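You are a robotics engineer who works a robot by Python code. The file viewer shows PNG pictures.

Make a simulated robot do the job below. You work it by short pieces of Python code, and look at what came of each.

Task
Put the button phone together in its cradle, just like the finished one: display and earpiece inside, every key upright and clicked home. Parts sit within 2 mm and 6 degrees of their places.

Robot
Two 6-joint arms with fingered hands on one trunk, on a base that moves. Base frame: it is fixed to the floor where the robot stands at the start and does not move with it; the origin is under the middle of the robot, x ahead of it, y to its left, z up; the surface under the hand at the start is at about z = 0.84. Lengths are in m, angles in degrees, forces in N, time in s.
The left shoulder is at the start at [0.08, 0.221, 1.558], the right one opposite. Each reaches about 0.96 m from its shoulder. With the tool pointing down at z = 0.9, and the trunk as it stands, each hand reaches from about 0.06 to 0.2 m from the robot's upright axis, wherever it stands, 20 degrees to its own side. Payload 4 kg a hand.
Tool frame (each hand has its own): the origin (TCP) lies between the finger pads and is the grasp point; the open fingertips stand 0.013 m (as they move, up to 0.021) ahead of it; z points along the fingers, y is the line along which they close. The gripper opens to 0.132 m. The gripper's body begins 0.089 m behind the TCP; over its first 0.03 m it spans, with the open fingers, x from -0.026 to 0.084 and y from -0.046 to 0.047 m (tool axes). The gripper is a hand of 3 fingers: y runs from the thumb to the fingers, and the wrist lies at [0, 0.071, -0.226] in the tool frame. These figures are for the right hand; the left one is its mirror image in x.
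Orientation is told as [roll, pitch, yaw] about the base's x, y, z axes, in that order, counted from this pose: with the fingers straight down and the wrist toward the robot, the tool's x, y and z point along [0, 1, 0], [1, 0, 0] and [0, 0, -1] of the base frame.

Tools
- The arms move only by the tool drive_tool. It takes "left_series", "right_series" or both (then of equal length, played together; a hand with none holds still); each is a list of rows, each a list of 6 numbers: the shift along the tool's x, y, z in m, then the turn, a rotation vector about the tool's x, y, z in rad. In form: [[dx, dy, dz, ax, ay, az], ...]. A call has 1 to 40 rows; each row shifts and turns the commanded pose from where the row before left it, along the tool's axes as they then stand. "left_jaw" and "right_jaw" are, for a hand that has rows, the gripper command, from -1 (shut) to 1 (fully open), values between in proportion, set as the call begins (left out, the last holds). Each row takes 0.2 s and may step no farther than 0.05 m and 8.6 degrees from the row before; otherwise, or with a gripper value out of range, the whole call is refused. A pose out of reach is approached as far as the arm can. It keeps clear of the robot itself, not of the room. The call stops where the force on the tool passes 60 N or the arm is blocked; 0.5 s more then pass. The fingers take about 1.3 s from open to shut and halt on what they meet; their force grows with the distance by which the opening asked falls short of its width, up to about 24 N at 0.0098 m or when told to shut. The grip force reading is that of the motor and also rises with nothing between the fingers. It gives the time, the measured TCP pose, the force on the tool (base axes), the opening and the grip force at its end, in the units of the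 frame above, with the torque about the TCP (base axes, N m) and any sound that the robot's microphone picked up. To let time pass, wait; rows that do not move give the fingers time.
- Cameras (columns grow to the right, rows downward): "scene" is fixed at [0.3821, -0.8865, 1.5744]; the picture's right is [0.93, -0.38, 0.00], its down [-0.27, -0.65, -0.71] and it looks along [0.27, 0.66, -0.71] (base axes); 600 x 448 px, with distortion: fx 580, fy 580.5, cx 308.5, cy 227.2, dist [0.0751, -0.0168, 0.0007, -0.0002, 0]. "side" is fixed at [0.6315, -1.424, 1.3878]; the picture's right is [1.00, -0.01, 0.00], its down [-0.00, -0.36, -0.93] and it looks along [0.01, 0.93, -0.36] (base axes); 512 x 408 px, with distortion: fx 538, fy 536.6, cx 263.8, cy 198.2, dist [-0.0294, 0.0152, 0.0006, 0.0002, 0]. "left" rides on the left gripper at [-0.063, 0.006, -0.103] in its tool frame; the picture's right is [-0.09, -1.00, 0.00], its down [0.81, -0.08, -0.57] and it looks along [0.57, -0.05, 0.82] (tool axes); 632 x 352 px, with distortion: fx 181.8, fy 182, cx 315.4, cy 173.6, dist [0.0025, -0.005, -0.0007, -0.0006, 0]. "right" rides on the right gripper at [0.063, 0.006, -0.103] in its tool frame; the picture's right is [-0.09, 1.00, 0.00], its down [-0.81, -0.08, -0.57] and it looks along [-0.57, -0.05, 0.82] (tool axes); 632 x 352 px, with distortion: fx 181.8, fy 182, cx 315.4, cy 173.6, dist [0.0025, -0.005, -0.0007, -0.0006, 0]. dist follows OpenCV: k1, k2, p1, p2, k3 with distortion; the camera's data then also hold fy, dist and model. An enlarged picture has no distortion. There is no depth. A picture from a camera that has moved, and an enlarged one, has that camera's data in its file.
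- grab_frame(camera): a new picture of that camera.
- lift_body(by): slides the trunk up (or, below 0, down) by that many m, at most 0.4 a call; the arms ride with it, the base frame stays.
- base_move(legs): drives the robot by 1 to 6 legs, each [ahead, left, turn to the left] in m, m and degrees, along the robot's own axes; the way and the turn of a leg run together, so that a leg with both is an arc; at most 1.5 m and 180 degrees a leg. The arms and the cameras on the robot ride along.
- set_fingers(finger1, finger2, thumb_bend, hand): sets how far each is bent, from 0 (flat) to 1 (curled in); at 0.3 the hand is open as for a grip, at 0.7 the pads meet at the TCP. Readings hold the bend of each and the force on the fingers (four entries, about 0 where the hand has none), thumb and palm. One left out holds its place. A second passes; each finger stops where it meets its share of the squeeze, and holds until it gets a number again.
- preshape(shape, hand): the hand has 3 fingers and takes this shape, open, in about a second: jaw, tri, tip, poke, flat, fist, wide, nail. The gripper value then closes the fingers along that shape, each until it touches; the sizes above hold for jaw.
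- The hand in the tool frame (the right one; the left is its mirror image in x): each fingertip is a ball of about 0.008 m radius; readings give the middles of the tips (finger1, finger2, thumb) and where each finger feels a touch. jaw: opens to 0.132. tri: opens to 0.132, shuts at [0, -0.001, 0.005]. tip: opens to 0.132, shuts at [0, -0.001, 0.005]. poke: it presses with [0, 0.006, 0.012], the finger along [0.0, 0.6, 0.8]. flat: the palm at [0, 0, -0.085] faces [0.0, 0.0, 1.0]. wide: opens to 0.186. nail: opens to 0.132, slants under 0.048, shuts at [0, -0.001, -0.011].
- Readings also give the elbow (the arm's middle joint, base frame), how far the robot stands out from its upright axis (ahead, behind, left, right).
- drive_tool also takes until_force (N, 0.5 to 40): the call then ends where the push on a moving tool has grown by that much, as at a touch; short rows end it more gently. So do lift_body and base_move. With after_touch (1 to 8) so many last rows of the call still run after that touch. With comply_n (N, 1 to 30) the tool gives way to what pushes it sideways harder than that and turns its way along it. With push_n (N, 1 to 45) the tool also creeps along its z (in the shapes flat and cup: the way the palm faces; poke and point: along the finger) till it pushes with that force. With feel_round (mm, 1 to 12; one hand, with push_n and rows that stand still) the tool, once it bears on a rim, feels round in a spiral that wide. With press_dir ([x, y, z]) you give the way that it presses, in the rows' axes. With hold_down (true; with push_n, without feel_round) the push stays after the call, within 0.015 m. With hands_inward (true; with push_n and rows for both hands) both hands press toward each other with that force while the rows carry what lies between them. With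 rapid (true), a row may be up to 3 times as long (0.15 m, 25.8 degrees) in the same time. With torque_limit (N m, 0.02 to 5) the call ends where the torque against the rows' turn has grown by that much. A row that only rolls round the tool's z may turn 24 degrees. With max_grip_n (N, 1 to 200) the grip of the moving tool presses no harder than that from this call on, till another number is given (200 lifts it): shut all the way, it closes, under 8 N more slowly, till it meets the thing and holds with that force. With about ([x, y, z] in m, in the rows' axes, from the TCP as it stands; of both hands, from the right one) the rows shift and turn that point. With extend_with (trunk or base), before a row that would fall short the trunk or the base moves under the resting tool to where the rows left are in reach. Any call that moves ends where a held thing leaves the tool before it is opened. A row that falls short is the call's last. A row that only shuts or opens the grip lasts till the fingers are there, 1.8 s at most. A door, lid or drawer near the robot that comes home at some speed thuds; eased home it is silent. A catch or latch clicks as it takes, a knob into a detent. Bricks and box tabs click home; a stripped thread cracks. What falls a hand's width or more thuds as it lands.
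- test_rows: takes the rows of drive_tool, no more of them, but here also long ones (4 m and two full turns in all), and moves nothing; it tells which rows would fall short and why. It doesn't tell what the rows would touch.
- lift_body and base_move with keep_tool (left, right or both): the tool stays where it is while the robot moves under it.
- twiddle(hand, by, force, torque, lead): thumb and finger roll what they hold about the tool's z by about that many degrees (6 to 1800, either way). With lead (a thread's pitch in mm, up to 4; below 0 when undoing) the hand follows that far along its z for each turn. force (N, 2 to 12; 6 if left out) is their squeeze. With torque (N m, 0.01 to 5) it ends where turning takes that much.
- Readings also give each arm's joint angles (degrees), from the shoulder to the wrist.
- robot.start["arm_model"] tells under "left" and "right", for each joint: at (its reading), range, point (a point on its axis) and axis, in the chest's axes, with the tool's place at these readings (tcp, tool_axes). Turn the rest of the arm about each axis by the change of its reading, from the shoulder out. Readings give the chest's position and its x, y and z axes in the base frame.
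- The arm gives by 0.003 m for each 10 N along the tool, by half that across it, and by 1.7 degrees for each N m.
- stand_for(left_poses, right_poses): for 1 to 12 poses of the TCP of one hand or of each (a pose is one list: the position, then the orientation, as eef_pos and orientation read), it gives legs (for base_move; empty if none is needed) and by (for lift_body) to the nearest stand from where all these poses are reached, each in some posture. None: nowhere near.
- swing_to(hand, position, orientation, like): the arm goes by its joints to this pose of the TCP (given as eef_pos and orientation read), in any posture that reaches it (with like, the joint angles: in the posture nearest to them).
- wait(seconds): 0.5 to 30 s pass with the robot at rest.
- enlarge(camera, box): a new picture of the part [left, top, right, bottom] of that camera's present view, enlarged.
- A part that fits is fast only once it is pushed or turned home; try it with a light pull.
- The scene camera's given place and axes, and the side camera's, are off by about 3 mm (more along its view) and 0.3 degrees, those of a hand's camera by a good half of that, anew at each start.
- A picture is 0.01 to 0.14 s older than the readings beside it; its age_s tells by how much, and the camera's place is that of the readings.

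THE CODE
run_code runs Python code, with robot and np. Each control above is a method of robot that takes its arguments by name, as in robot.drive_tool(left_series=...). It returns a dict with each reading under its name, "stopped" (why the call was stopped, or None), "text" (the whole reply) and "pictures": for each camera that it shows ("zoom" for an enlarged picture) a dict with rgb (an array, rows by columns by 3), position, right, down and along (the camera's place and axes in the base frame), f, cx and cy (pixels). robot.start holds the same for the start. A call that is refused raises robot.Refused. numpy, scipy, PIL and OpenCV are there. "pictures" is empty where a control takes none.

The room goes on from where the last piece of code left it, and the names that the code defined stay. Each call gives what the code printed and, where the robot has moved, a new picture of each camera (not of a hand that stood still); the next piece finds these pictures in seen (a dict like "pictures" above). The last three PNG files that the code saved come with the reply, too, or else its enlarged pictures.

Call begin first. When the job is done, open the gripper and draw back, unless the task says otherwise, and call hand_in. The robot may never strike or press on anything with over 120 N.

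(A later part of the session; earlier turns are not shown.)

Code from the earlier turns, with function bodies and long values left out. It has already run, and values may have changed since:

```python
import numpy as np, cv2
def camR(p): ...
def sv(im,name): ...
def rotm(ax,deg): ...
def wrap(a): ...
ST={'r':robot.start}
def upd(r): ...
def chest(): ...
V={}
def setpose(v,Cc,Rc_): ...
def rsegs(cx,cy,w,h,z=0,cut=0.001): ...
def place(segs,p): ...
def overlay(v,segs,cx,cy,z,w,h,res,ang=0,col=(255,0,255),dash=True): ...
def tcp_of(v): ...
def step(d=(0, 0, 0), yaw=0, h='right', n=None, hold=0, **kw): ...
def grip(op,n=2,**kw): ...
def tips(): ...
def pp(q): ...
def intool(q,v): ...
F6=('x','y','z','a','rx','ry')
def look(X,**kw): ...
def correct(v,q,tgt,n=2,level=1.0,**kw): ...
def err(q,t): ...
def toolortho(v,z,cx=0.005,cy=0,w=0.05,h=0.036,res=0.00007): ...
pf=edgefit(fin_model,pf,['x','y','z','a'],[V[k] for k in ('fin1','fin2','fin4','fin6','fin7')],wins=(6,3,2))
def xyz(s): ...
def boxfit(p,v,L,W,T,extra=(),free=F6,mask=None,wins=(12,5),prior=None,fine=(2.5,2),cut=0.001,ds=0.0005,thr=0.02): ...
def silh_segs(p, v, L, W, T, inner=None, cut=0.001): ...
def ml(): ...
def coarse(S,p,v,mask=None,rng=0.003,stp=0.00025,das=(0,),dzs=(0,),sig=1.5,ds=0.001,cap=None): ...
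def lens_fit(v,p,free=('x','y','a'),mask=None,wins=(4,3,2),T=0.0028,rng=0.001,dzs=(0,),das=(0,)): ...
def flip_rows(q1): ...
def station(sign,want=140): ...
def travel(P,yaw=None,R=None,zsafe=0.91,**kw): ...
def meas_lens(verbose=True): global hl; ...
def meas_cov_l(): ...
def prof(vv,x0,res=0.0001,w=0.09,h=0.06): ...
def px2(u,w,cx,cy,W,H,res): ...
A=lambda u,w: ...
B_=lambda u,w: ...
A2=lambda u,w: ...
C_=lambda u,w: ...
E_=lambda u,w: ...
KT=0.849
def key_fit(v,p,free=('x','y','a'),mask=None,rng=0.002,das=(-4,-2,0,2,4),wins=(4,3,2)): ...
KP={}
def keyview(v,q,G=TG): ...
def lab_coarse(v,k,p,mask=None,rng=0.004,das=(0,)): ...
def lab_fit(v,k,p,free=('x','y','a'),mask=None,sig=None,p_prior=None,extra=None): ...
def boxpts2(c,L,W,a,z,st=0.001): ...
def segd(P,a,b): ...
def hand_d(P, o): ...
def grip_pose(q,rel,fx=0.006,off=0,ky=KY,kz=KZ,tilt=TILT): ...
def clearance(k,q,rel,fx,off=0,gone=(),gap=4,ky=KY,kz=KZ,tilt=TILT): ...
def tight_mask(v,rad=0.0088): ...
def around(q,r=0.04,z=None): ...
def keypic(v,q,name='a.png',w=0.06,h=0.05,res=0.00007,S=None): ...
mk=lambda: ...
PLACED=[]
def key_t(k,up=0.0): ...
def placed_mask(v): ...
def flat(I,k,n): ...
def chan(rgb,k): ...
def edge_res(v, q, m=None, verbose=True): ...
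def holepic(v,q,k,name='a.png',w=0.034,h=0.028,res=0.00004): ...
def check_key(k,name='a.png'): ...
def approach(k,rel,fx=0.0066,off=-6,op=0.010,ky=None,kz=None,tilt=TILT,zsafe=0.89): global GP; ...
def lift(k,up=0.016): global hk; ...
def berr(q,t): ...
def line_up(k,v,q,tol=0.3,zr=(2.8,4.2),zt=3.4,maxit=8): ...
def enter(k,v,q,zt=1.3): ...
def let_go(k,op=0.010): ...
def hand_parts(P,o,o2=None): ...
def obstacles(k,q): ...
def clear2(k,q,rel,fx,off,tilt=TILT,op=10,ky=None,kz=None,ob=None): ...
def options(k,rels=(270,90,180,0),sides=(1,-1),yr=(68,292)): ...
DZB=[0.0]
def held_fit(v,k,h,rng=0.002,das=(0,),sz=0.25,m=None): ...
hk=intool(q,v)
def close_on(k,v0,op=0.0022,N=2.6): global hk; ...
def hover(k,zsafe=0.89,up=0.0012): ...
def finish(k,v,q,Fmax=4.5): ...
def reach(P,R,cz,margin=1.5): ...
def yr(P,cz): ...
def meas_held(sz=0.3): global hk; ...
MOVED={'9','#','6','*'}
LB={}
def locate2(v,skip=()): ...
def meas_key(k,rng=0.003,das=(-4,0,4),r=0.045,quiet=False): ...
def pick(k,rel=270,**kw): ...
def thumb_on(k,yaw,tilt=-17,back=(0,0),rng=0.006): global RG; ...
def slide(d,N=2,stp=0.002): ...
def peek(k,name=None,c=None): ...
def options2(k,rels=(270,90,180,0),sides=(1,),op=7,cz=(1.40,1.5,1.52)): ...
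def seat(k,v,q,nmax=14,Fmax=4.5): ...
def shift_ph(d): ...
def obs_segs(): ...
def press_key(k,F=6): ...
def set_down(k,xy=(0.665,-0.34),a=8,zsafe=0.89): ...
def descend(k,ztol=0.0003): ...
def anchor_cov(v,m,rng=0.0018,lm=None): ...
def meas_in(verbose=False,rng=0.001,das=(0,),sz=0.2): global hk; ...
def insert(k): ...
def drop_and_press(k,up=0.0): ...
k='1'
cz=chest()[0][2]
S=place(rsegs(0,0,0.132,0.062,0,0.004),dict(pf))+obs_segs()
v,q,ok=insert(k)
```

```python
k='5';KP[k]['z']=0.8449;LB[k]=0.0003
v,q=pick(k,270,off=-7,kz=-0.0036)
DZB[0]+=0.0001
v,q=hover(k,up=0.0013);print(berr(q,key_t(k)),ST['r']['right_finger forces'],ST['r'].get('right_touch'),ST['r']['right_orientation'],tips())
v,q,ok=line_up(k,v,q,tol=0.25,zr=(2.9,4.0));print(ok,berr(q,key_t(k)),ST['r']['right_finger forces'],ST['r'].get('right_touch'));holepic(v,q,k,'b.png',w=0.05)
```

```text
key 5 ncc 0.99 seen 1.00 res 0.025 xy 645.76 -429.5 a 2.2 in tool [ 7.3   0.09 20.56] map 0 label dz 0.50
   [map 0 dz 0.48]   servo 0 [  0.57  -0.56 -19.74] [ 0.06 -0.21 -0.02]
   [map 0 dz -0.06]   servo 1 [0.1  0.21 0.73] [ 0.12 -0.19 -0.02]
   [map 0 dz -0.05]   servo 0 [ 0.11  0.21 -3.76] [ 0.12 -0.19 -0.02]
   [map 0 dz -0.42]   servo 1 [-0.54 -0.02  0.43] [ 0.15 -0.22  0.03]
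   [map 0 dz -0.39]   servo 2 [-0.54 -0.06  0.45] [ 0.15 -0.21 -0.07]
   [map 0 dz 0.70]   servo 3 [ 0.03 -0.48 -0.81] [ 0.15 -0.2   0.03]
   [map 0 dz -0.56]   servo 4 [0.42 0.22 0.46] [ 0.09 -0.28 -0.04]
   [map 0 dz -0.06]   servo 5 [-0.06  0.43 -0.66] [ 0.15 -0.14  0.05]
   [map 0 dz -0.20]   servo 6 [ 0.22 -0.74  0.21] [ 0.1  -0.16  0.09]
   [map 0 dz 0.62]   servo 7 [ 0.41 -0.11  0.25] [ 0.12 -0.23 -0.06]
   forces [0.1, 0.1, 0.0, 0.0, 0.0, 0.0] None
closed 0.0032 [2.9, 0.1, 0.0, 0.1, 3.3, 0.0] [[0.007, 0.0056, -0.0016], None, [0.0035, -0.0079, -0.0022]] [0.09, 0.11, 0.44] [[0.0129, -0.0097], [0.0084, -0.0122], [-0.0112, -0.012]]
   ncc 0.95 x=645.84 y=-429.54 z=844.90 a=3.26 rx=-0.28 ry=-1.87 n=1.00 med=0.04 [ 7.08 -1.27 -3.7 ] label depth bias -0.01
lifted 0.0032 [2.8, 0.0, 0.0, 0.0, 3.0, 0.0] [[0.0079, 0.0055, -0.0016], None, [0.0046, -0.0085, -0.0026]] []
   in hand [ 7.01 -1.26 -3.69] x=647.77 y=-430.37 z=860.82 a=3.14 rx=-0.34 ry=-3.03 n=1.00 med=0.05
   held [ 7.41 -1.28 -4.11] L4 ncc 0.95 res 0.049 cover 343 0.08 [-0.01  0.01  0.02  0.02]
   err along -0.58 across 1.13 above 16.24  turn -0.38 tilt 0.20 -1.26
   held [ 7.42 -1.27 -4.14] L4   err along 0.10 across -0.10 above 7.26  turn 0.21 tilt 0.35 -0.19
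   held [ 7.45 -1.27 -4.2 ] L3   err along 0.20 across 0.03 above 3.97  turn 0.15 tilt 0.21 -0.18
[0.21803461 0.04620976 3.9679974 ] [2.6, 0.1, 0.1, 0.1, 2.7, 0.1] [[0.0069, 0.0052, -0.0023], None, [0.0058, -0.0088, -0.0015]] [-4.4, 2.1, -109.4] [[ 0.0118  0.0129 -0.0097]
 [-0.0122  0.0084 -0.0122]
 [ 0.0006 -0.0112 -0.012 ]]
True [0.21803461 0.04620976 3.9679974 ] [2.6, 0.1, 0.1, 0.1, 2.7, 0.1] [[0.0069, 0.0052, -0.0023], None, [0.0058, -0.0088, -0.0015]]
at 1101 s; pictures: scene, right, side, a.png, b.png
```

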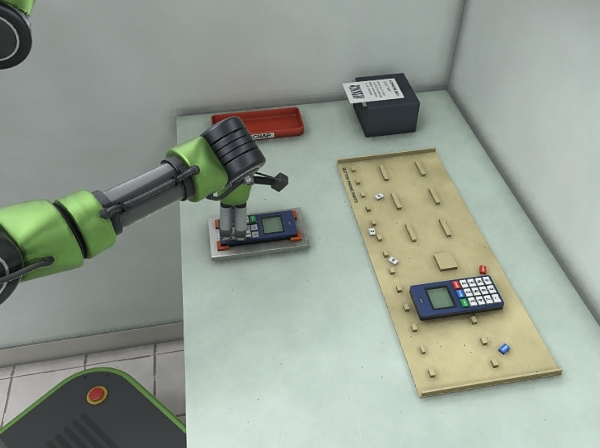

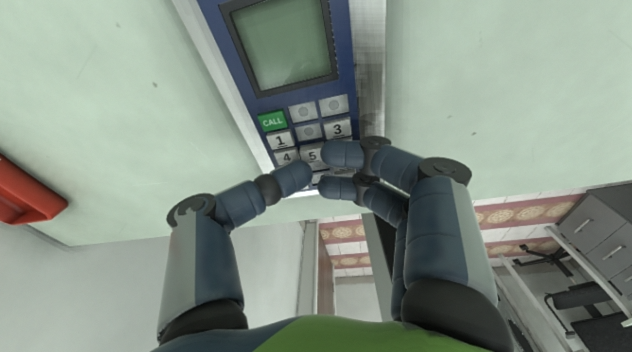

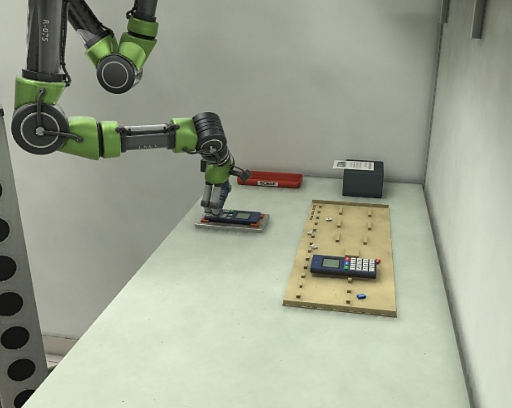

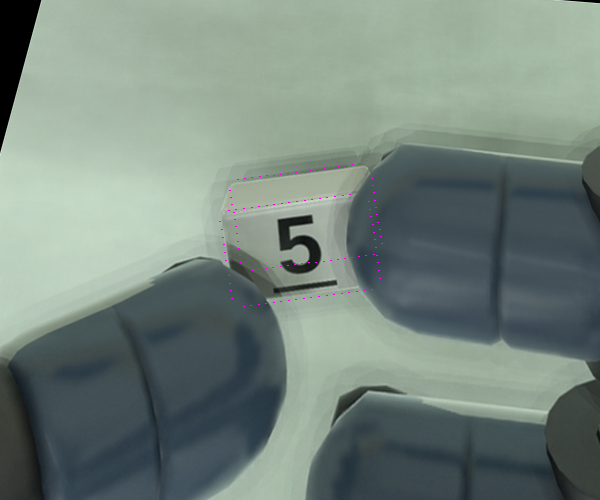

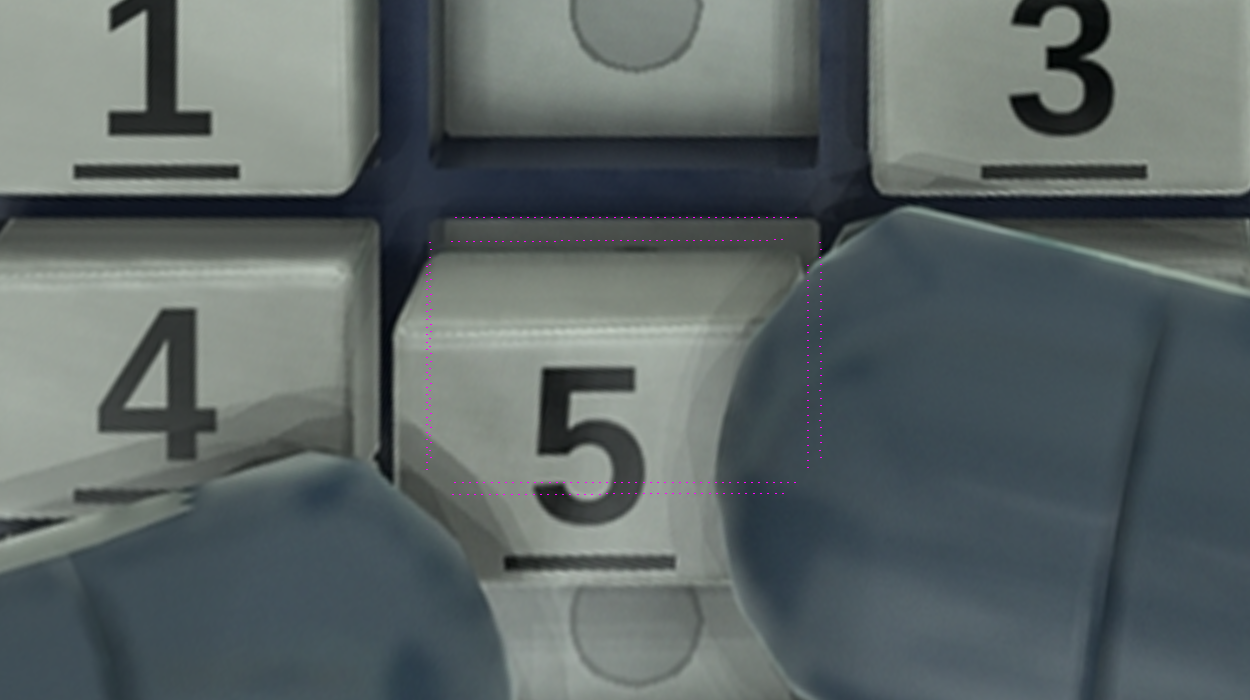

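```python
DZB[0]+=0.0004;v,q=meas_in(sz=0.5);t=key_t(k);err(q,t)
v,q=enter(k,v,q,zt=1.7);print(ST['r'].get('right_touch'),berr(q,t))
r=upd(robot.wait(seconds=0.5));print(r['right_mean force'],r['right_finger forces'],r.get('right_touch'));holepic(v,q,k,'b.png',w=0.05)
```

```text
held [ 7.26 -1.3  -3.87] L3   err along -0.00 across 0.09 above 3.66  turn 0.23 tilt 0.15 0.09
   held [ 7.1  -1.47 -3.84] L2   err along 0.34 across -0.27 above 2.45  turn 0.43 tilt -1.98 0.14
    [-1.1, -1.8, 2.6] [5.6, 0.0, 0.1, 0.0, 2.9, 0.0] []
[[0.0103, 0.0088, -0.0034], None, [0.0051, -0.0081, -0.0027]] [ 0.324138   -0.45696177  2.44907284]
[-0.57, -0.44, 3.03] [5.7, 0.0, 0.0, 0.0, 2.8, 0.0] [[0.01, 0.0093, -0.0033], None, [0.0042, -0.0091, -0.002]]
at 1102 s; pictures: scene, side, b.png
```

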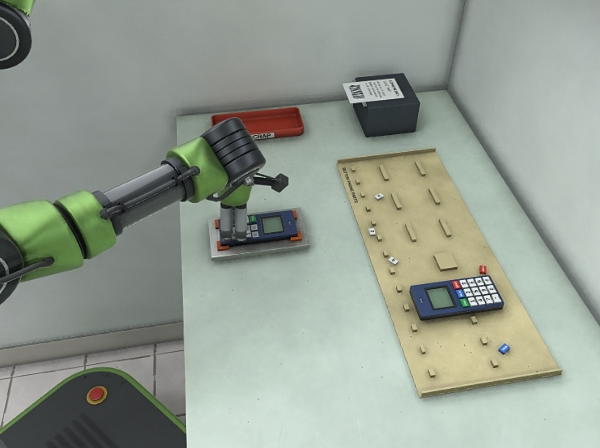

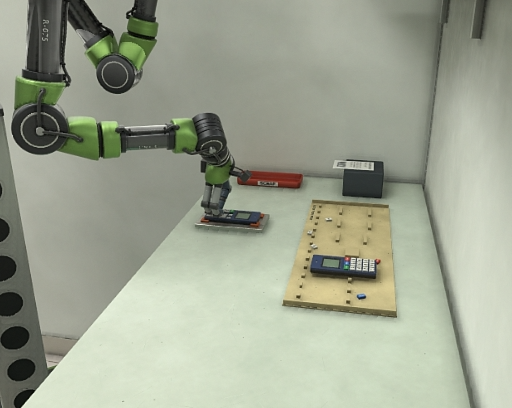

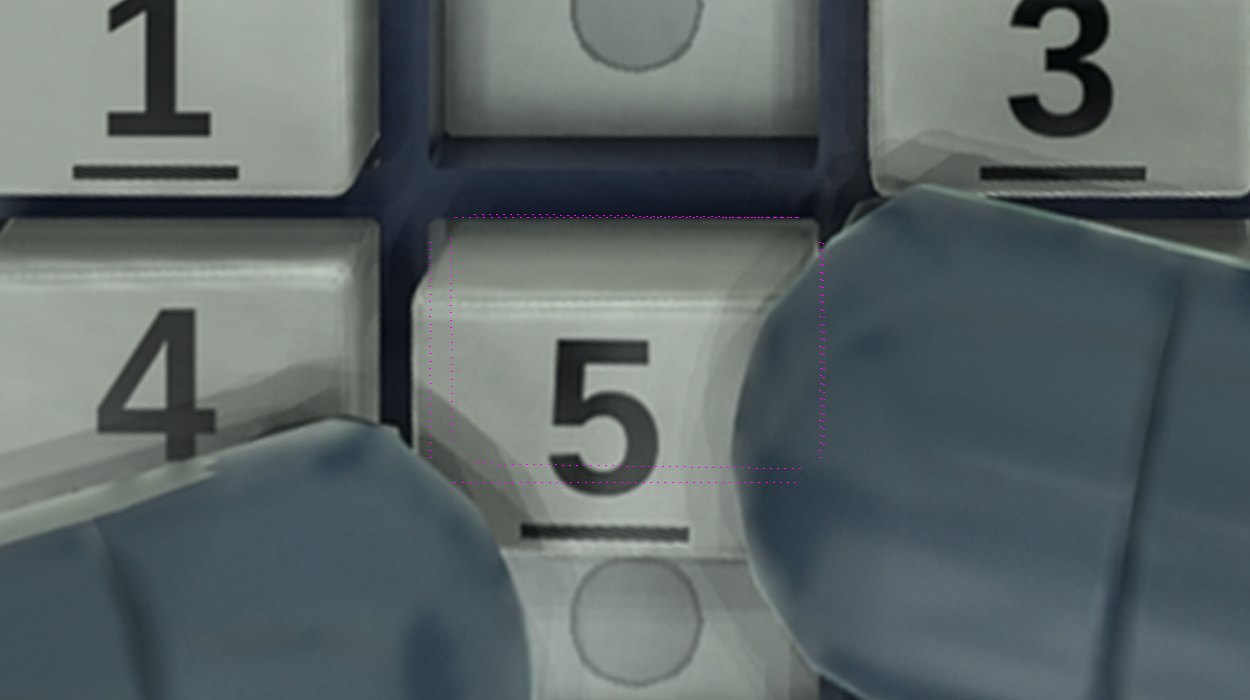

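```python
def centre(k,v,q,tol=0.17,zr=(1.2,3.0),zt=2.6,maxit=14,Fmax=3.0):
    t=key_t(k)
    for it in range(maxit):
        e=berr(q,t);f=ST['r']['right_finger forces'];print('     bottom',e.round(2),f[0],f[1],f[4])
        if max(abs(e[:2]))<tol and zr[0]<e[2]<zr[1] and abs(wrap(q['a']-t['a']))<0.8: return v,q,True
        if e[2]+5*abs(np.radians(q['ry']))+7.5*abs(np.radians(q['rx']))<1.9: return v,q,True
        d=np.array([e[0],e[1],e[2]-zt]);d*=np.where(np.abs(d)>1.2,0.9,0.65)
        if f[0]>5 or f[4]>5: d[2]=-0.25
        c=xyz(q)-rotm([0,0,1],t['a'])@d/1000
        correct(v,q,dict(q,x=c[0],y=c[1],z=c[2],a=q['a']-0.7*wrap(q['a']-t['a'])),n=1,level=0);v,q=meas_in(sz=0.1);err(q,t)
    return v,q,False
v,q,ok=centre(k,v,q);print(ok,ST['r']['right_force'],ST['r'].get('right_touch'));holepic(v,q,k,'b.png',w=0.05)
```

```text
bottom [ 0.32 -0.46  2.45] 5.7 0.0 2.8
   held [ 6.98 -1.55 -3.81] L2   err along 0.38 across -0.00 above 2.05  turn 0.08 tilt -3.33 0.87
     bottom [ 0.3  -0.32  2.06] 6.5 0.0 3.2
   held [ 6.98 -1.53 -3.8 ] L2   err along 0.21 across 0.36 above 2.10  turn -0.02 tilt -3.13 -0.08
     bottom [0.21 0.06 2.11] 5.3 0.0 2.9
   held [ 6.93 -1.55 -3.73] L2   err along -0.16 across 0.54 above 2.04  turn -0.07 tilt -3.09 -0.09
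     bottom [-0.15  0.25  2.05] 5.3 0.0 3.1
   held [ 6.9  -1.68 -3.66] L2   err along -0.18 across 0.46 above 1.97  turn 0.01 tilt -3.54 -0.10
     bottom [-0.17  0.12  1.98] 5.6 0.0 3.6
   held [ 6.89 -1.69 -3.59] L3   err along -0.46 across 0.04 above 2.10  turn -0.09 tilt -3.33 -0.95
     bottom [-0.37 -0.28  2.11] 3.6 0.0 3.1
   held [ 6.91 -1.6  -3.53] L3   err along -0.46 across -0.25 above 2.28  turn -0.28 tilt -2.42 -1.07
     bottom [-0.36 -0.48  2.28] 3.3 0.0 2.7
   held [ 7.03 -1.39 -3.6 ] L2   err along 0.41 across -0.34 above 2.64  turn -0.27 tilt -1.31 -0.24
     bottom [ 0.44 -0.47  2.64] 2.4 0.0 2.6
   held [ 7.01 -1.35 -3.58] L2   err along 0.53 across -0.04 above 2.45  turn 0.11 tilt -1.21 -0.14
     bottom [ 0.55 -0.15  2.45] 3.4 0.0 2.4
   held [ 6.99 -1.35 -3.53] L3   err along -0.31 across 0.48 above 2.64  turn 0.23 tilt -1.19 0.04
     bottom [-0.32  0.36  2.64] 2.5 0.1 2.5
   held [ 7.   -1.32 -3.57] L3   err along -0.37 across 0.72 above 2.50  turn -0.17 tilt -1.05 0.15
     bottom [-0.38  0.61  2.5 ] 3.4 0.0 2.6
   held [ 7.04 -1.32 -3.61] L2   err along 0.21 across 0.01 above 2.71  turn -0.35 tilt -0.82 0.07
     bottom [ 0.2  -0.07  2.72] 2.5 0.0 2.5
   held [ 7.06 -1.33 -3.65] L2   err along 0.40 across -0.41 above 2.53  turn 0.05 tilt -1.05 -0.47
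     bottom [ 0.45 -0.51  2.53] 3.3 0.1 2.7
   held [ 7.1  -1.31 -3.68] L2   err along 0.30 across -0.28 above 2.77  turn 0.14 tilt -1.02 -0.64
     bottom [ 0.36 -0.38  2.77] 2.4 0.0 2.4
   held [ 7.1  -1.33 -3.68] L3   err along -0.23 across 0.36 above 2.56  turn 0.12 tilt -1.14 -0.68
False [0.5, -1.4, 0.8] [[0.0077, 0.0088, -0.0023], None, [0.0047, -0.0083, -0.0018]]
at 1109 s; pictures: scene, side, b.png
```

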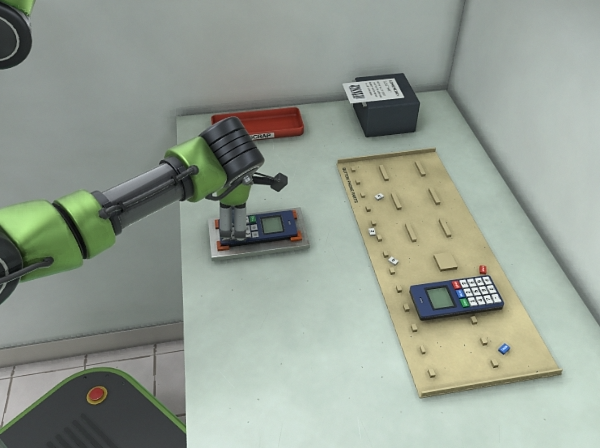

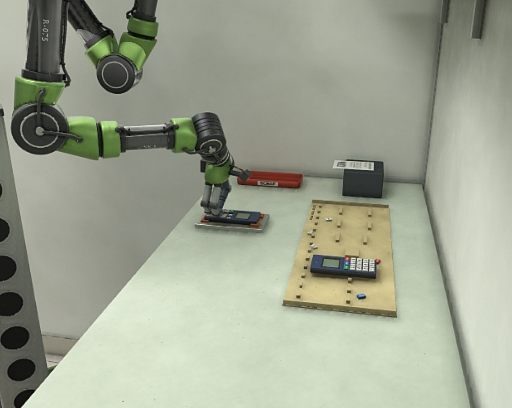

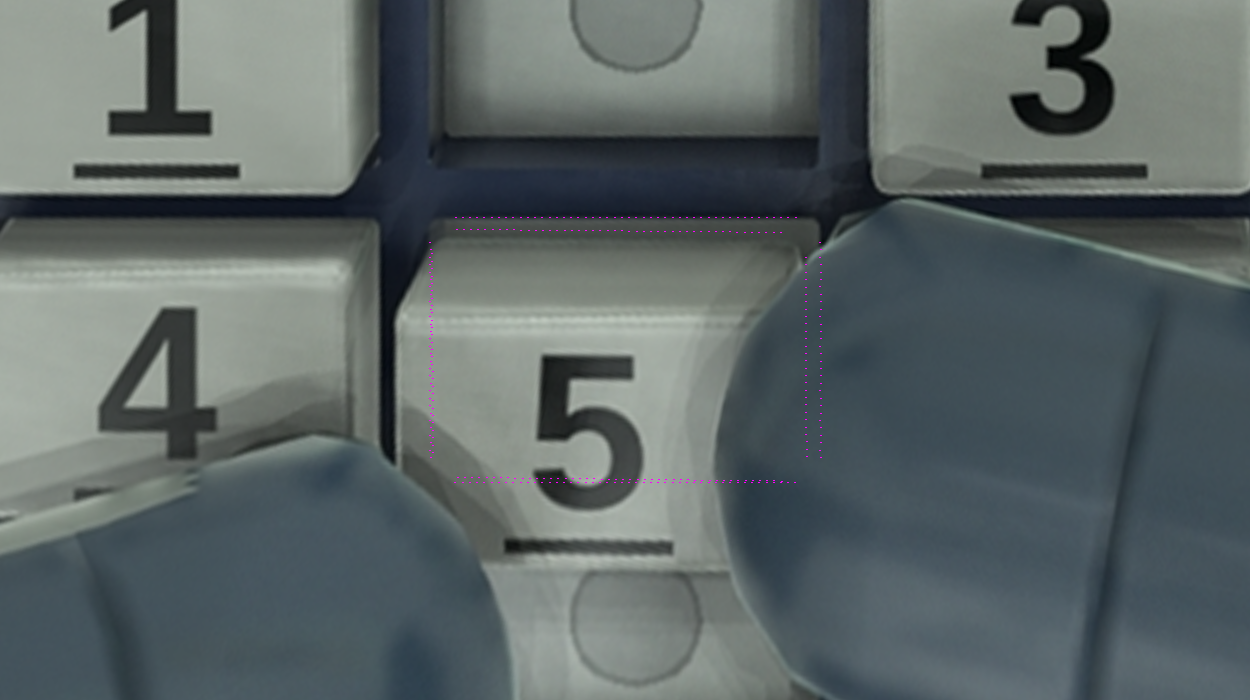

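```python
def dip_and_go(k,v,q):
    t=key_t(k)
    for i in range(3):
        if berr(q,t)[2]<2.2 or ST['r']['right_finger forces'][0]>5: break
        step([0,0,-0.0005],n=1,hold=1);v,q=meas_in(sz=0.1);err(q,t)
    e=berr(q,t);print('     bottom',e.round(2),ST['r']['right_finger forces'])
    if max(abs(e[:2]))>0.33 or max(abs(q['rx']),abs(q['ry']))>6: holepic(v,q,k,'b.png',w=0.05);return v,q,None
    return drop_and_press(k)
v,q,ok=dip_and_go(k,v,q);print(ok,PLACED)
```

```text
held [ 7.1  -1.33 -3.7 ] L3   err along -0.33 across 0.39 above 2.49  turn 0.07 tilt -1.12 -0.44
   held [ 7.11 -1.32 -3.71] L3   err along -0.29 across 0.41 above 2.47  turn 0.12 tilt -1.18 -0.40
   held [ 7.06 -1.28 -3.72] L3   err along -0.30 across 0.47 above 2.30  turn 0.09 tilt -1.36 -0.20
     bottom [-0.28  0.34  2.3 ] [5.7, 0.0, 0.0, 0.0, 3.1, 0.1]
None ['9', '#', '6', '*', '7', '4', 'CALL', '3', '1']
at 1111 s; pictures: scene, side, b.png
```

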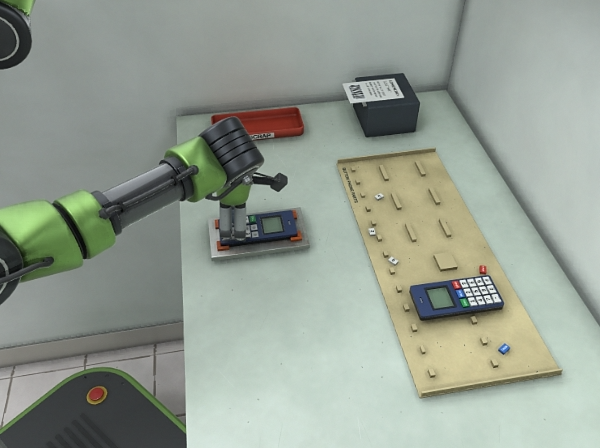

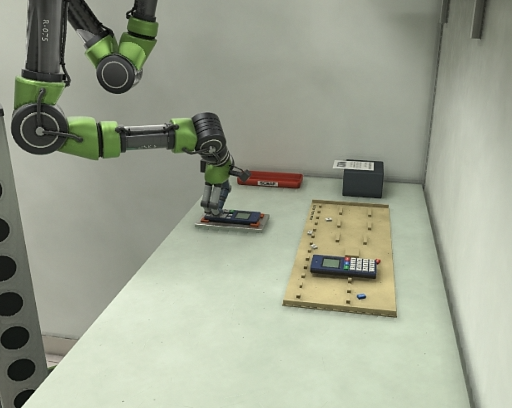

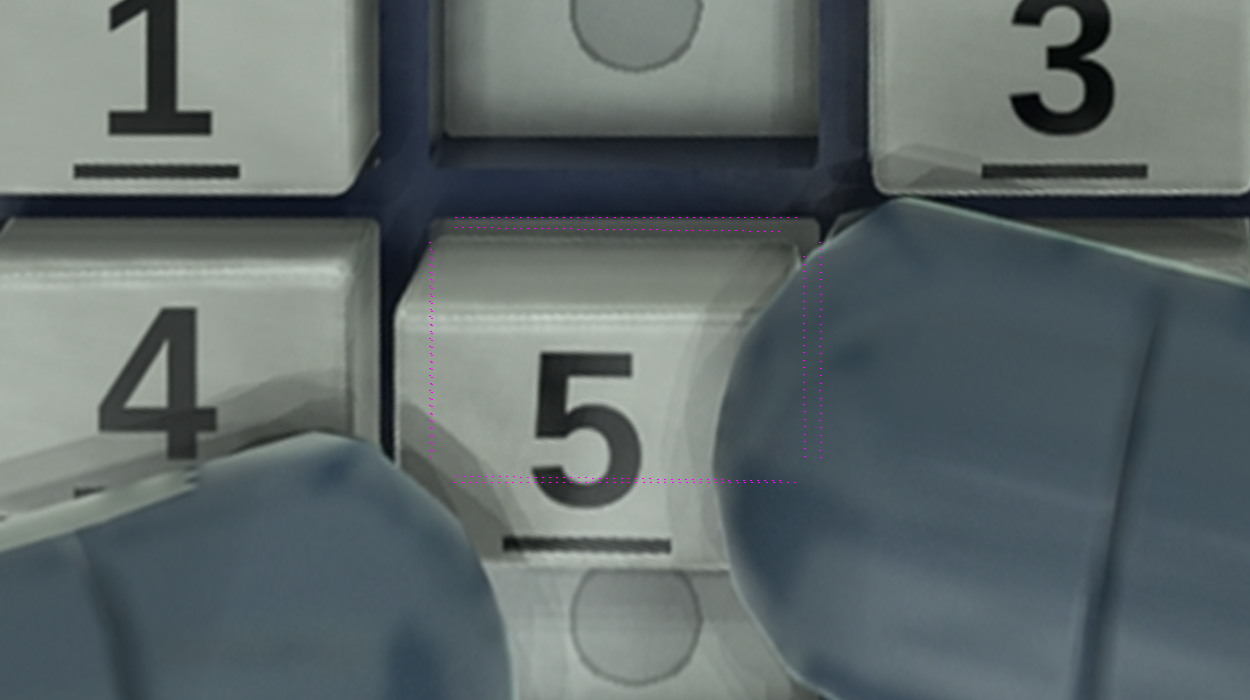

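```python
def centre2(k,v,q,tol=0.22,maxit=12):
    t=key_t(k)
    for it in range(maxit):
        e=berr(q,t);f=ST['r']['right_finger forces'];print('     bottom',e.round(2),f[0],f[1],f[4])
        hi=e[2]+5*abs(np.radians(q['ry']))+7.5*abs(np.radians(q['rx']))
        if (max(abs(e[:2]))<tol and e[2]<2.6) or hi<1.9: return v,q,True
        d=-np.clip(e[:2]*0.8,-0.4,0.4);dz=0.25 if max(f[0],f[4])>6.2 else -0.4 if (max(f[0],f[4])<4.2 and e[2]>2.2 and max(abs(e[:2]))<0.45) else 0
        shift_ph([d[0],d[1],dz]);v,q=meas_in(sz=0.1);err(q,t)
    return v,q,False
v,q,ok=centre2(k,v,q);holepic(v,q,k,'c.png',w=0.05)
if ok: v,q,ok=drop_and_press(k);print(ok,PLACED)
```

```text
bottom [-0.28  0.34  2.3 ] 5.7 0.0 3.1
   held [ 7.05 -1.29 -3.75] L3   err along -0.34 across 0.36 above 2.33  turn 0.07 tilt -1.47 -0.20
     bottom [-0.32  0.22  2.33] 4.9 0.1 3.6
   held [ 7.06 -1.34 -3.77] L3   err along -0.33 across 0.32 above 2.34  turn 0.05 tilt -1.51 -0.23
     bottom [-0.31  0.18  2.34] 4.9 0.0 3.9
   held [ 6.99 -1.55 -3.68] L3   err along -0.27 across 0.20 above 2.13  turn 0.13 tilt -2.74 -0.59
     bottom [-0.21 -0.06  2.13] 5.3 0.0 3.4
[]
check 5 ncc 0.99 seen 1.00
   err along -0.20 across 0.09 above 0.00  turn 0.02 tilt 0.00 0.00
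   err along 0.19 across -0.03 above 0.73  turn -0.11 tilt 0.12 -0.47
   servo 0 [  0.83  -0.92 -16.4 ] [-0.32 -0.24  0.11]
   servo 1 [0.14 0.83 0.72] [ 0.43 -0.08  0.03]
   servo 2 [-0.21  0.12  0.29] [-0.01  0.08  0.07]
[(889.7, -0.2, ''), (889.1, 0.5, ''), (890.4, 0.1, ''), (888.9, -0.6, ''), (886.5, -0.4, ''), (887.0, 0.0, ''), (886.9, 0.0, ''), (886.8, 1.6, ''), (887.0, 3.6, ['heard: snap']), (886.9, 5.3, '')] [None, None, [-0.0012, -0.0318, 0.0135]]
check 5 ncc 0.99 seen 1.00
   err along 0.01 across -0.02 above 0.00  turn 0.04 tilt 0.00 0.00
   err along 0.21 across -0.08 above 0.41  turn -0.07 tilt 0.20 -0.53
True ['9', '#', '6', '*', '7', '4', 'CALL', '3', '1', '5']
at 1139 s; pictures: scene, right, side, c.png, b.png, a.png
```

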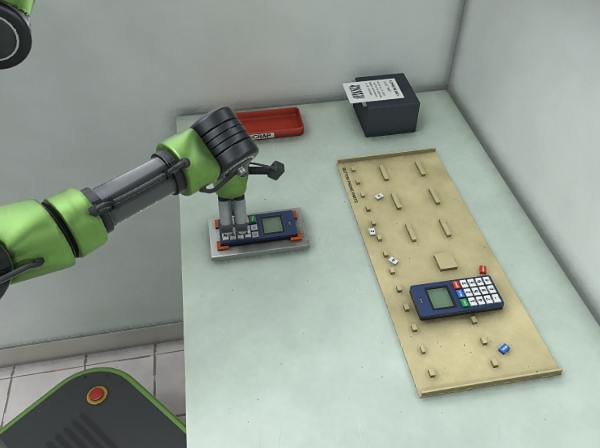

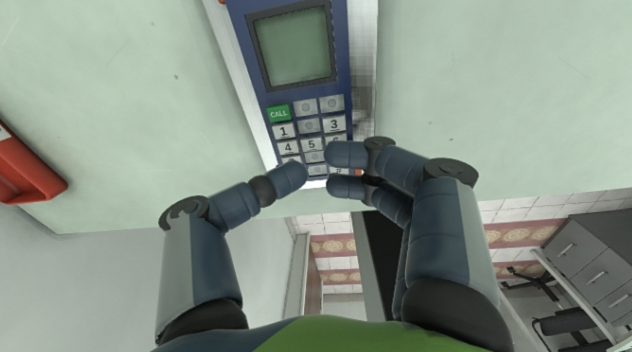

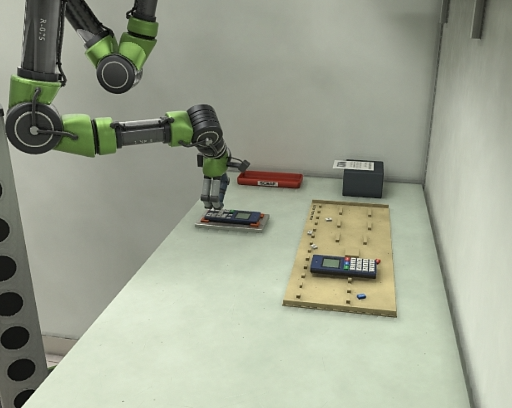

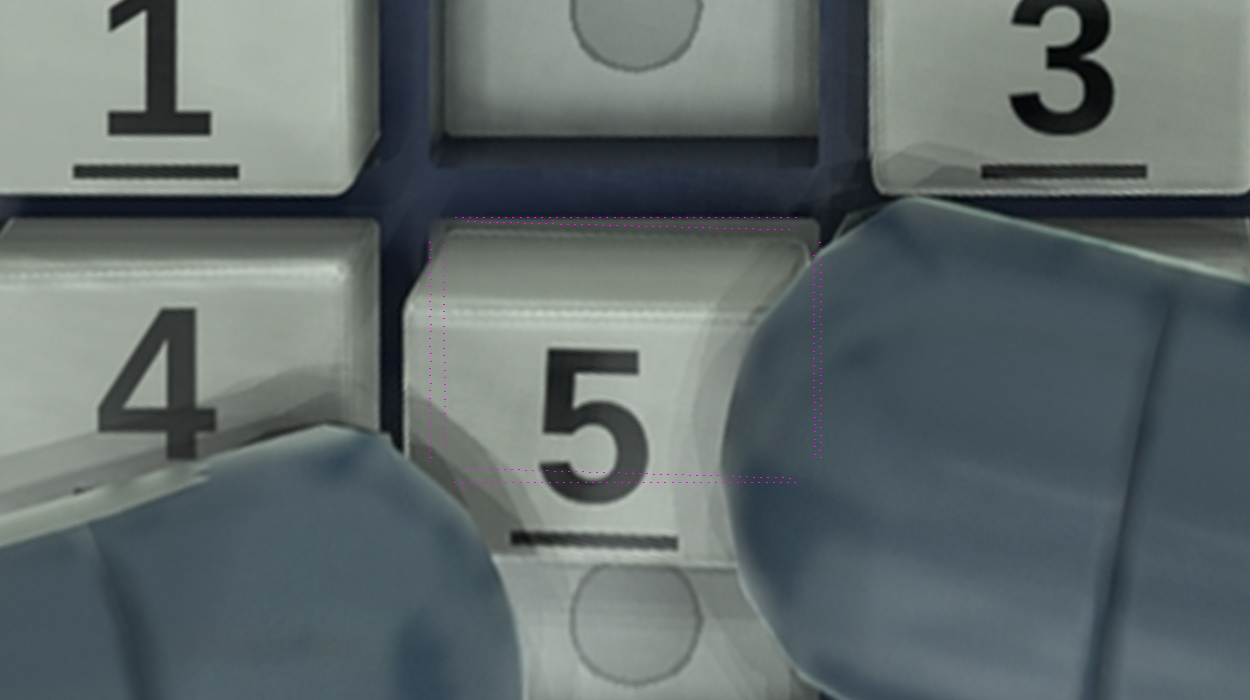

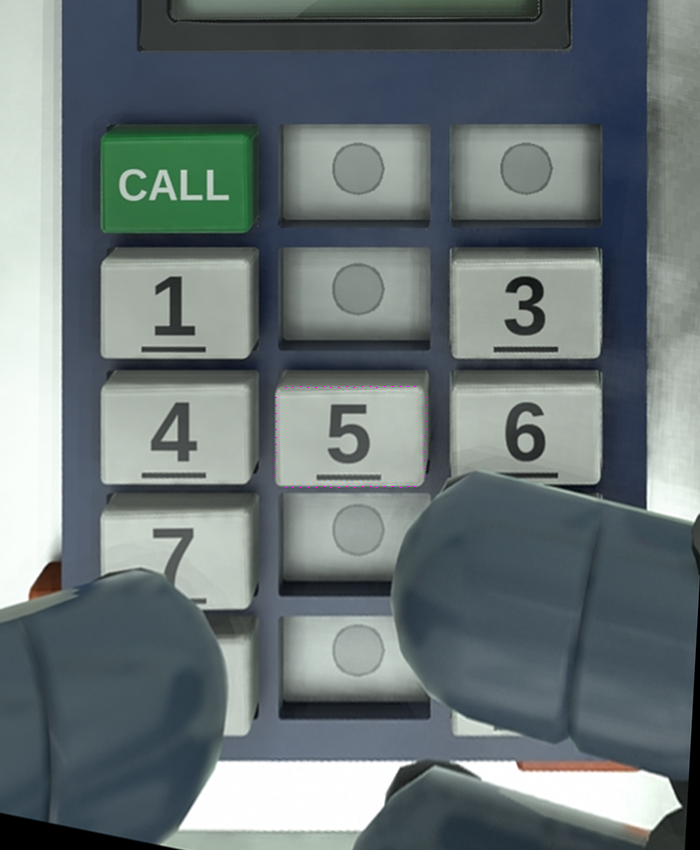

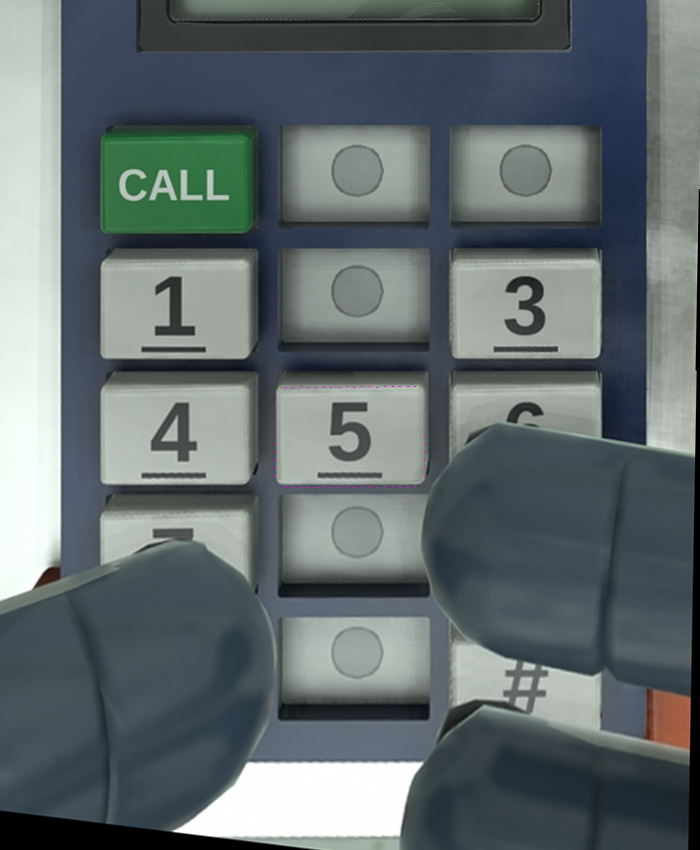

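```python
def options3(k,rels=(270,90,180,0),cz=(1.40,1.508),offs=None):
    q=KP[k];ob=obstacles(k,q);print(k)
    for rel in rels:
        best=[]
        for off in ((-22,-18,-14,-10,-6,-2,2,6,10,14) if rel in(90,270) else (-25,-20,-15,-10,-5,0,5)):
            czs=[c for c in cz if all(reach(grip_pose(q,rel,0.0066,off)[0]+[0,0,dz],grip_pose(q,rel,0.0066,off)[1],c,2) is not None for dz in (0,0.025))]
            if not czs: continue
            for fx in (0.0055,0.0066,0.0077):
                c=clear2(k,q,rel,fx,off,2.4,op=8,ky=-0.0016,kz=-0.0035,ob=ob);best.append((min(c[0][0],2.0)-0.02*abs(off+7)-100*abs(fx-0.0066),round((q['a']+rel+off)%360),fx,off,c,czs))
        for b in sorted(best)[::-1][:2]: print('   rel',rel,'yaw %d fx %.4f off %d'%b[1:4],b[4],b[5])
for j in ('MENU','END','2','8','0'): options3(j)
```

```text
MENU
   rel 270 yaw 212 fx 0.0055 off 14 [(0.3, 'post14', 'f1'), (2.2, 'post13', 'f2')] [1.4, 1.508]
   rel 270 yaw 212 fx 0.0066 off 14 [(0.1, 'post14', 'f1'), (1.5, 'post13', 'f2')] [1.4, 1.508]
   rel 180 yaw 93 fx 0.0066 off -15 [(2.6, 'post13', 'f1'), (8.4, 'phone', 'f2')] [1.4, 1.508]
   rel 180 yaw 88 fx 0.0066 off -20 [(4.0, 'post13', 'f1'), (9.0, 'lip', 'f2')] [1.4, 1.508]
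   rel 0 yaw 273 fx 0.0055 off -15 [(0.2, 'lip', 'f2'), (0.2, 'post14', 'f2')] [1.4]
   rel 0 yaw 273 fx 0.0066 off -15 [(-0.6, 'post14', 'f2'), (0.0, 'lip', 'f2')] [1.4]
END
   rel 270 yaw 251 fx 0.0066 off 14 [(-8.0, 'phone', 'f2'), (9.0, 'pad', 'f2')] [1.4]
   rel 270 yaw 223 fx 0.0066 off -14 [(-8.3, 'phone', 'f1'), (6.1, 'pad', 'f2')] [1.4, 1.508]
   rel 180 yaw 142 fx 0.0066 off -5 [(-2.0, 'pad', 'f1'), (9.0, 'phone', 'f2')] [1.4, 1.508]
   rel 180 yaw 137 fx 0.0066 off -10 [(-2.0, 'pad', 'f1'), (9.0, 'phone', 'f2')] [1.4, 1.508]
2
   rel 270 yaw 231 fx 0.0077 off -22 [(0.6, 'post3', 'th'), (1.0, 'post4', 'f1')] [1.4, 1.508]
   rel 270 yaw 235 fx 0.0077 off -18 [(0.3, 'post4', 'f1'), (1.6, 'post3', 'th')] [1.4, 1.508]
   rel 90 yaw 59 fx 0.0055 off -14 [(-0.3, 'post3', 'f1'), (-0.3, 'post4', 'th')] [1.508]
   rel 90 yaw 59 fx 0.0066 off -14 [(-0.8, 'post3', 'f1'), (-0.8, 'post4', 'th')] [1.508]
   rel 180 yaw 158 fx 0.0066 off -5 [(4.4, 'post3', 'th'), (9.0, 'post2', 'f2')] [1.4, 1.508]
   rel 180 yaw 153 fx 0.0066 off -10 [(4.7, 'post3', 'f2'), (9.0, 'post2', 'f2')] [1.4, 1.508]
   rel 0 yaw 318 fx 0.0077 off -25 [(-1.4, 'post4', 'f2'), (7.2, 'post5', 'f2')] [1.508]
   rel 0 yaw 318 fx 0.0066 off -25 [(-1.8, 'post4', 'f2'), (8.3, 'post5', 'f2')] [1.508]
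8
   rel 270 yaw 125 fx 0.0066 off 10 [(-0.1, 'post5', 'f1'), (1.2, 'post4', 'f2')] [1.4, 1.508]
   rel 270 yaw 121 fx 0.0055 off 6 [(-0.2, 'post5', 'f1'), (1.3, 'post4', 'f2')] [1.4, 1.508]
   rel 90 yaw 309 fx 0.0055 off 14 [(-1.0, 'post6', 'f2'), (2.4, 'post5', 'th')] [1.508]
   rel 90 yaw 309 fx 0.0066 off 14 [(-1.5, 'post6', 'f2'), (3.4, 'post5', 'th')] [1.508]
   rel 0 yaw 190 fx 0.0077 off -15 [(0.1, 'post5', 'f2'), (0.2, 'post6', 'f1')] [1.508]
   rel 0 yaw 190 fx 0.0066 off -15 [(-0.5, 'post6', 'f1'), (-0.2, 'post5', 'f2')] [1.508]
0
   rel 90 yaw 170 fx 0.0077 off -22 [(-0.7, 'post1', 'f2'), (3.1, 'rail1', 'th')] [1.4, 1.508]
   rel 90 yaw 170 fx 0.0066 off -22 [(-1.0, 'post1', 'f2'), (2.8, 'rail1', 'th')] [1.4, 1.508]
   rel 180 yaw 267 fx 0.0077 off -15 [(2.5, 'rail1', 'f1'), (2.6, 'post2', 'f2')] [1.4, 1.508]
   rel 180 yaw 262 fx 0.0055 off -20 [(1.8, 'post2', 'f2'), (3.8, 'rail1', 'f1')] [1.4, 1.508]
   rel 0 yaw 102 fx 0.0066 off 0 [(2.4, 'rail3', 'f2'), (4.5, 'post1', 'f1')] [1.4]
   rel 0 yaw 97 fx 0.0055 off -5 [(2.0, 'rail3', 'f2'), (6.0, 'post1', 'f1')] [1.4]
at 1139 s; pictures: none, as the robot has not moved
```

```python
STG=dict(x=0.768,y=-0.540,z=KT,a=-66,rx=0,ry=0)
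k='MENU';print(clear2(k,STG,180,0.0066,-12),clear2(k,STG,0,0.0066,-12),clear2(k,STG,270,0.0066,-6))
v=approach(k,180,fx=0.0064,off=-14,op=0.0055,ky=-0.0014,kz=-0.0039);print(tips())
v=descend(k);keypic(v,v['q'],'b.png',res=0.0001);v0=v
r=grip(0.0,n=4,max_grip_n=2.6);print('closed',r['right_opening'],r['right_finger forces'],r.get('right_touch'),r['right_mean force'],tips())
v=look(around(KP[k],0.03));sv(toolortho(v,-0.0038,0.005,-0.001,0.05,0.04,0.00007),'a.png')
```

```text
[(6.7, 'phone', 'f2'), (9.0, 'lip', 'f2')] [(-1.9, 'lip', 'f2'), (2.7, 'post14', 'f1')] [(9.0, 'lip', 'f2'), (9.0, 'phone', 'f2')]
   key MENU ncc 0.98 seen 0.93 res 0.023 xy 824.14 -551.32 a -72.2 in tool [ 5.68  0.92 21.48] map 32 label dz 0.02
[[ 0.0126  0.011  -0.0117]
 [-0.0125  0.0109 -0.0107]
 [ 0.0001 -0.0126 -0.0118]]
   [map 29 dz 0.01]   servo 0 [  0.58   1.34 -20.93] [-0.1  -0.16  0.08]
   [map 21 dz 0.03]   servo 1 [-0.65 -0.18 -0.35] [-0.08 -0.16  0.05]
   [map 21 dz -0.00]   servo 0 [-0.66 -0.18 -4.82] [-0.09 -0.15  0.05]
   [map 1 dz -0.09]   servo 1 [0.   0.52 0.32] [-0.12 -0.21  0.18]
   [map 1 dz -0.16]   servo 2 [-0.19  0.29 -0.08] [0.02 0.18 0.04]
   forces [0.0, 0.0, 0.0, 0.0, 0.0, 0.1] None
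closed 0.0 [2.2, 0.1, 0.0, 0.1, 2.4, 0.0] [[0.0069, 0.0029, -0.003], None, [0.0053, -0.0072, -0.0021]] [0.23, -0.03, 0.77] [[ 0.0126  0.0085 -0.0099]
 [-0.012   0.007  -0.0108]
 [ 0.0003 -0.0092 -0.0119]]
at 1160 s; pictures: scene, right, side, b.png, a.png
```

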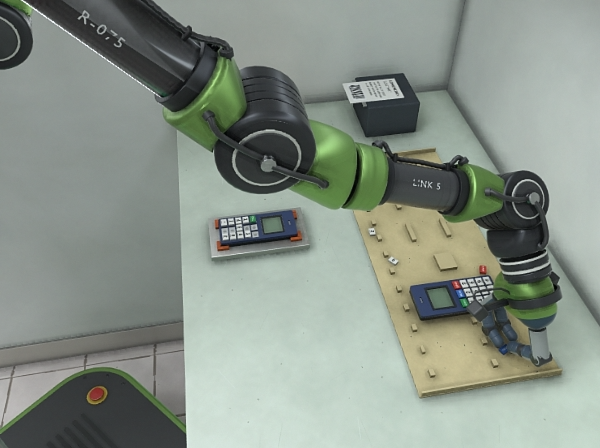

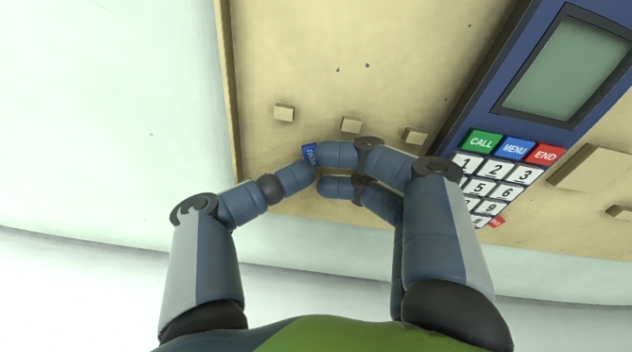

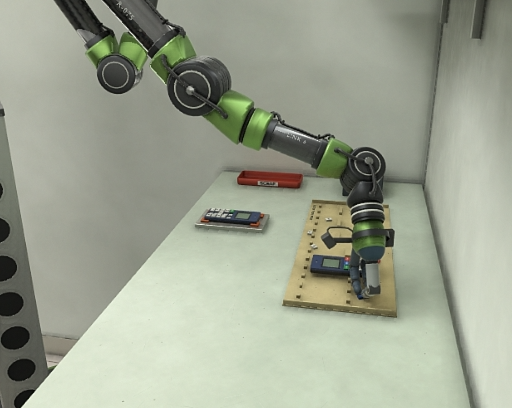

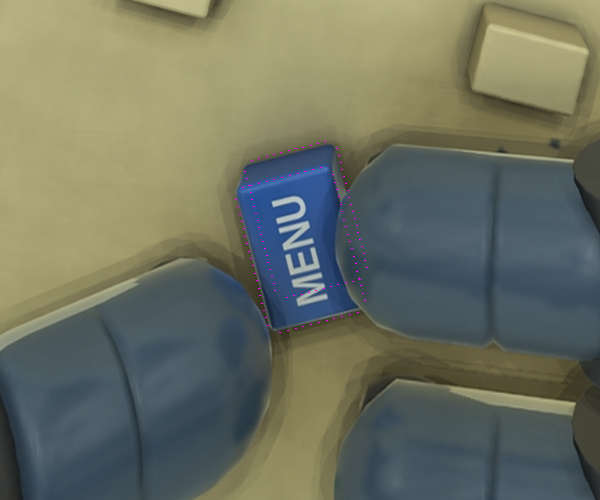

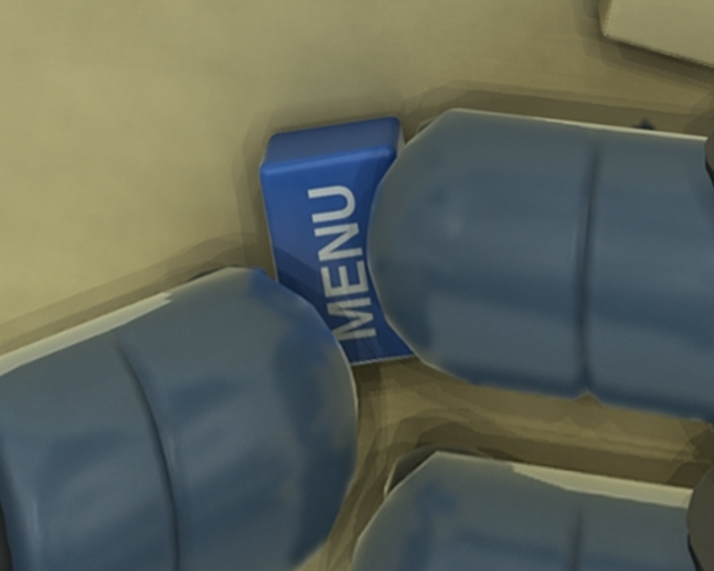

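```python
def after_close(k,v0):
    global hk
    v=look(around(KP[k],0.03));m=tight_mask(v)
    p0,R0=tcp_of(v0);p1,R1=tcp_of(v);setpose(v,v['position']+p0-p1+[0,0,0.0002],camR(v).T)
    q,s=lab_coarse(v,k,KP[k],m,0.003,range(-12,16,3));q=lab_fit(v,k,q,('x','y','a','rx','ry'),mask=m,sig=dict(rx=6,ry=6));hk=intool(q,v)
    q6=lab_fit(v,k,q,F6,mask=m);b=q6['z']-q['z'];DZB[0]=float(np.clip(0.8*b,-0.001,0.001))
    print('   ncc %.2f'%s,pp(q),(hk[0]*1000).round(2),'label depth bias %.2f'%(b*1000));MOVED.add(k);return v,q
v,q=after_close(k,v0);v,q=lift(k);keypic(v,q,'a.png',res=0.0001);assert q['ncc']>0.8
v,q=hover(k,up=0.0014);print(berr(q,key_t(k)),ST['r']['right_finger forces'],ST['r'].get('right_touch'),ST['r']['right_orientation']);holepic(v,q,k,'b.png',w=0.05,h=0.04,res=0.00005)
```

```text
ncc 0.93 x=824.27 y=-552.25 z=849.00 a=-76.73 rx=-0.55 ry=-0.18 n=0.91 med=0.08 [ 6.49 -2.05 -3.61] label depth bias -0.68
lifted 0.0 [2.6, 0.0, 0.0, 0.0, 2.6, 0.0] [[0.007, 0.0028, -0.0033], None, [0.0045, -0.0073, -0.002]] []
   in hand [ 6.43 -2.36 -3.56] x=823.61 y=-551.45 z=865.38 a=-76.71 rx=-0.99 ry=3.22 n=0.92 med=0.07
   held [ 6.1  -2.35 -3.31] L4 ncc 0.95 res 0.069 cover 396 0.16 [ 0.04 -0.    0.11  0.03]
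   err along 0.20 across -0.32 above 11.77  turn -0.11 tilt -0.11 1.36
   held [ 6.03 -2.36 -3.17] L4   err along 0.24 across 0.16 above 7.28  turn -0.12 tilt 0.14 -0.03
   held [ 6.16 -1.63 -3.44] L4   err along -0.85 across -0.63 above 4.18  turn -0.25 tilt -0.04 -4.91
[-0.38245132 -0.64080133  4.20491964] [2.6, 0.0, 0.0, 0.1, 2.5, 0.0] [[0.0061, 0.0026, -0.0032], None, [0.0054, -0.0055, -0.0019]] [-1.6, 6.5, 158.6]
at 1169 s; pictures: scene, right, side, a.png, b.png
```

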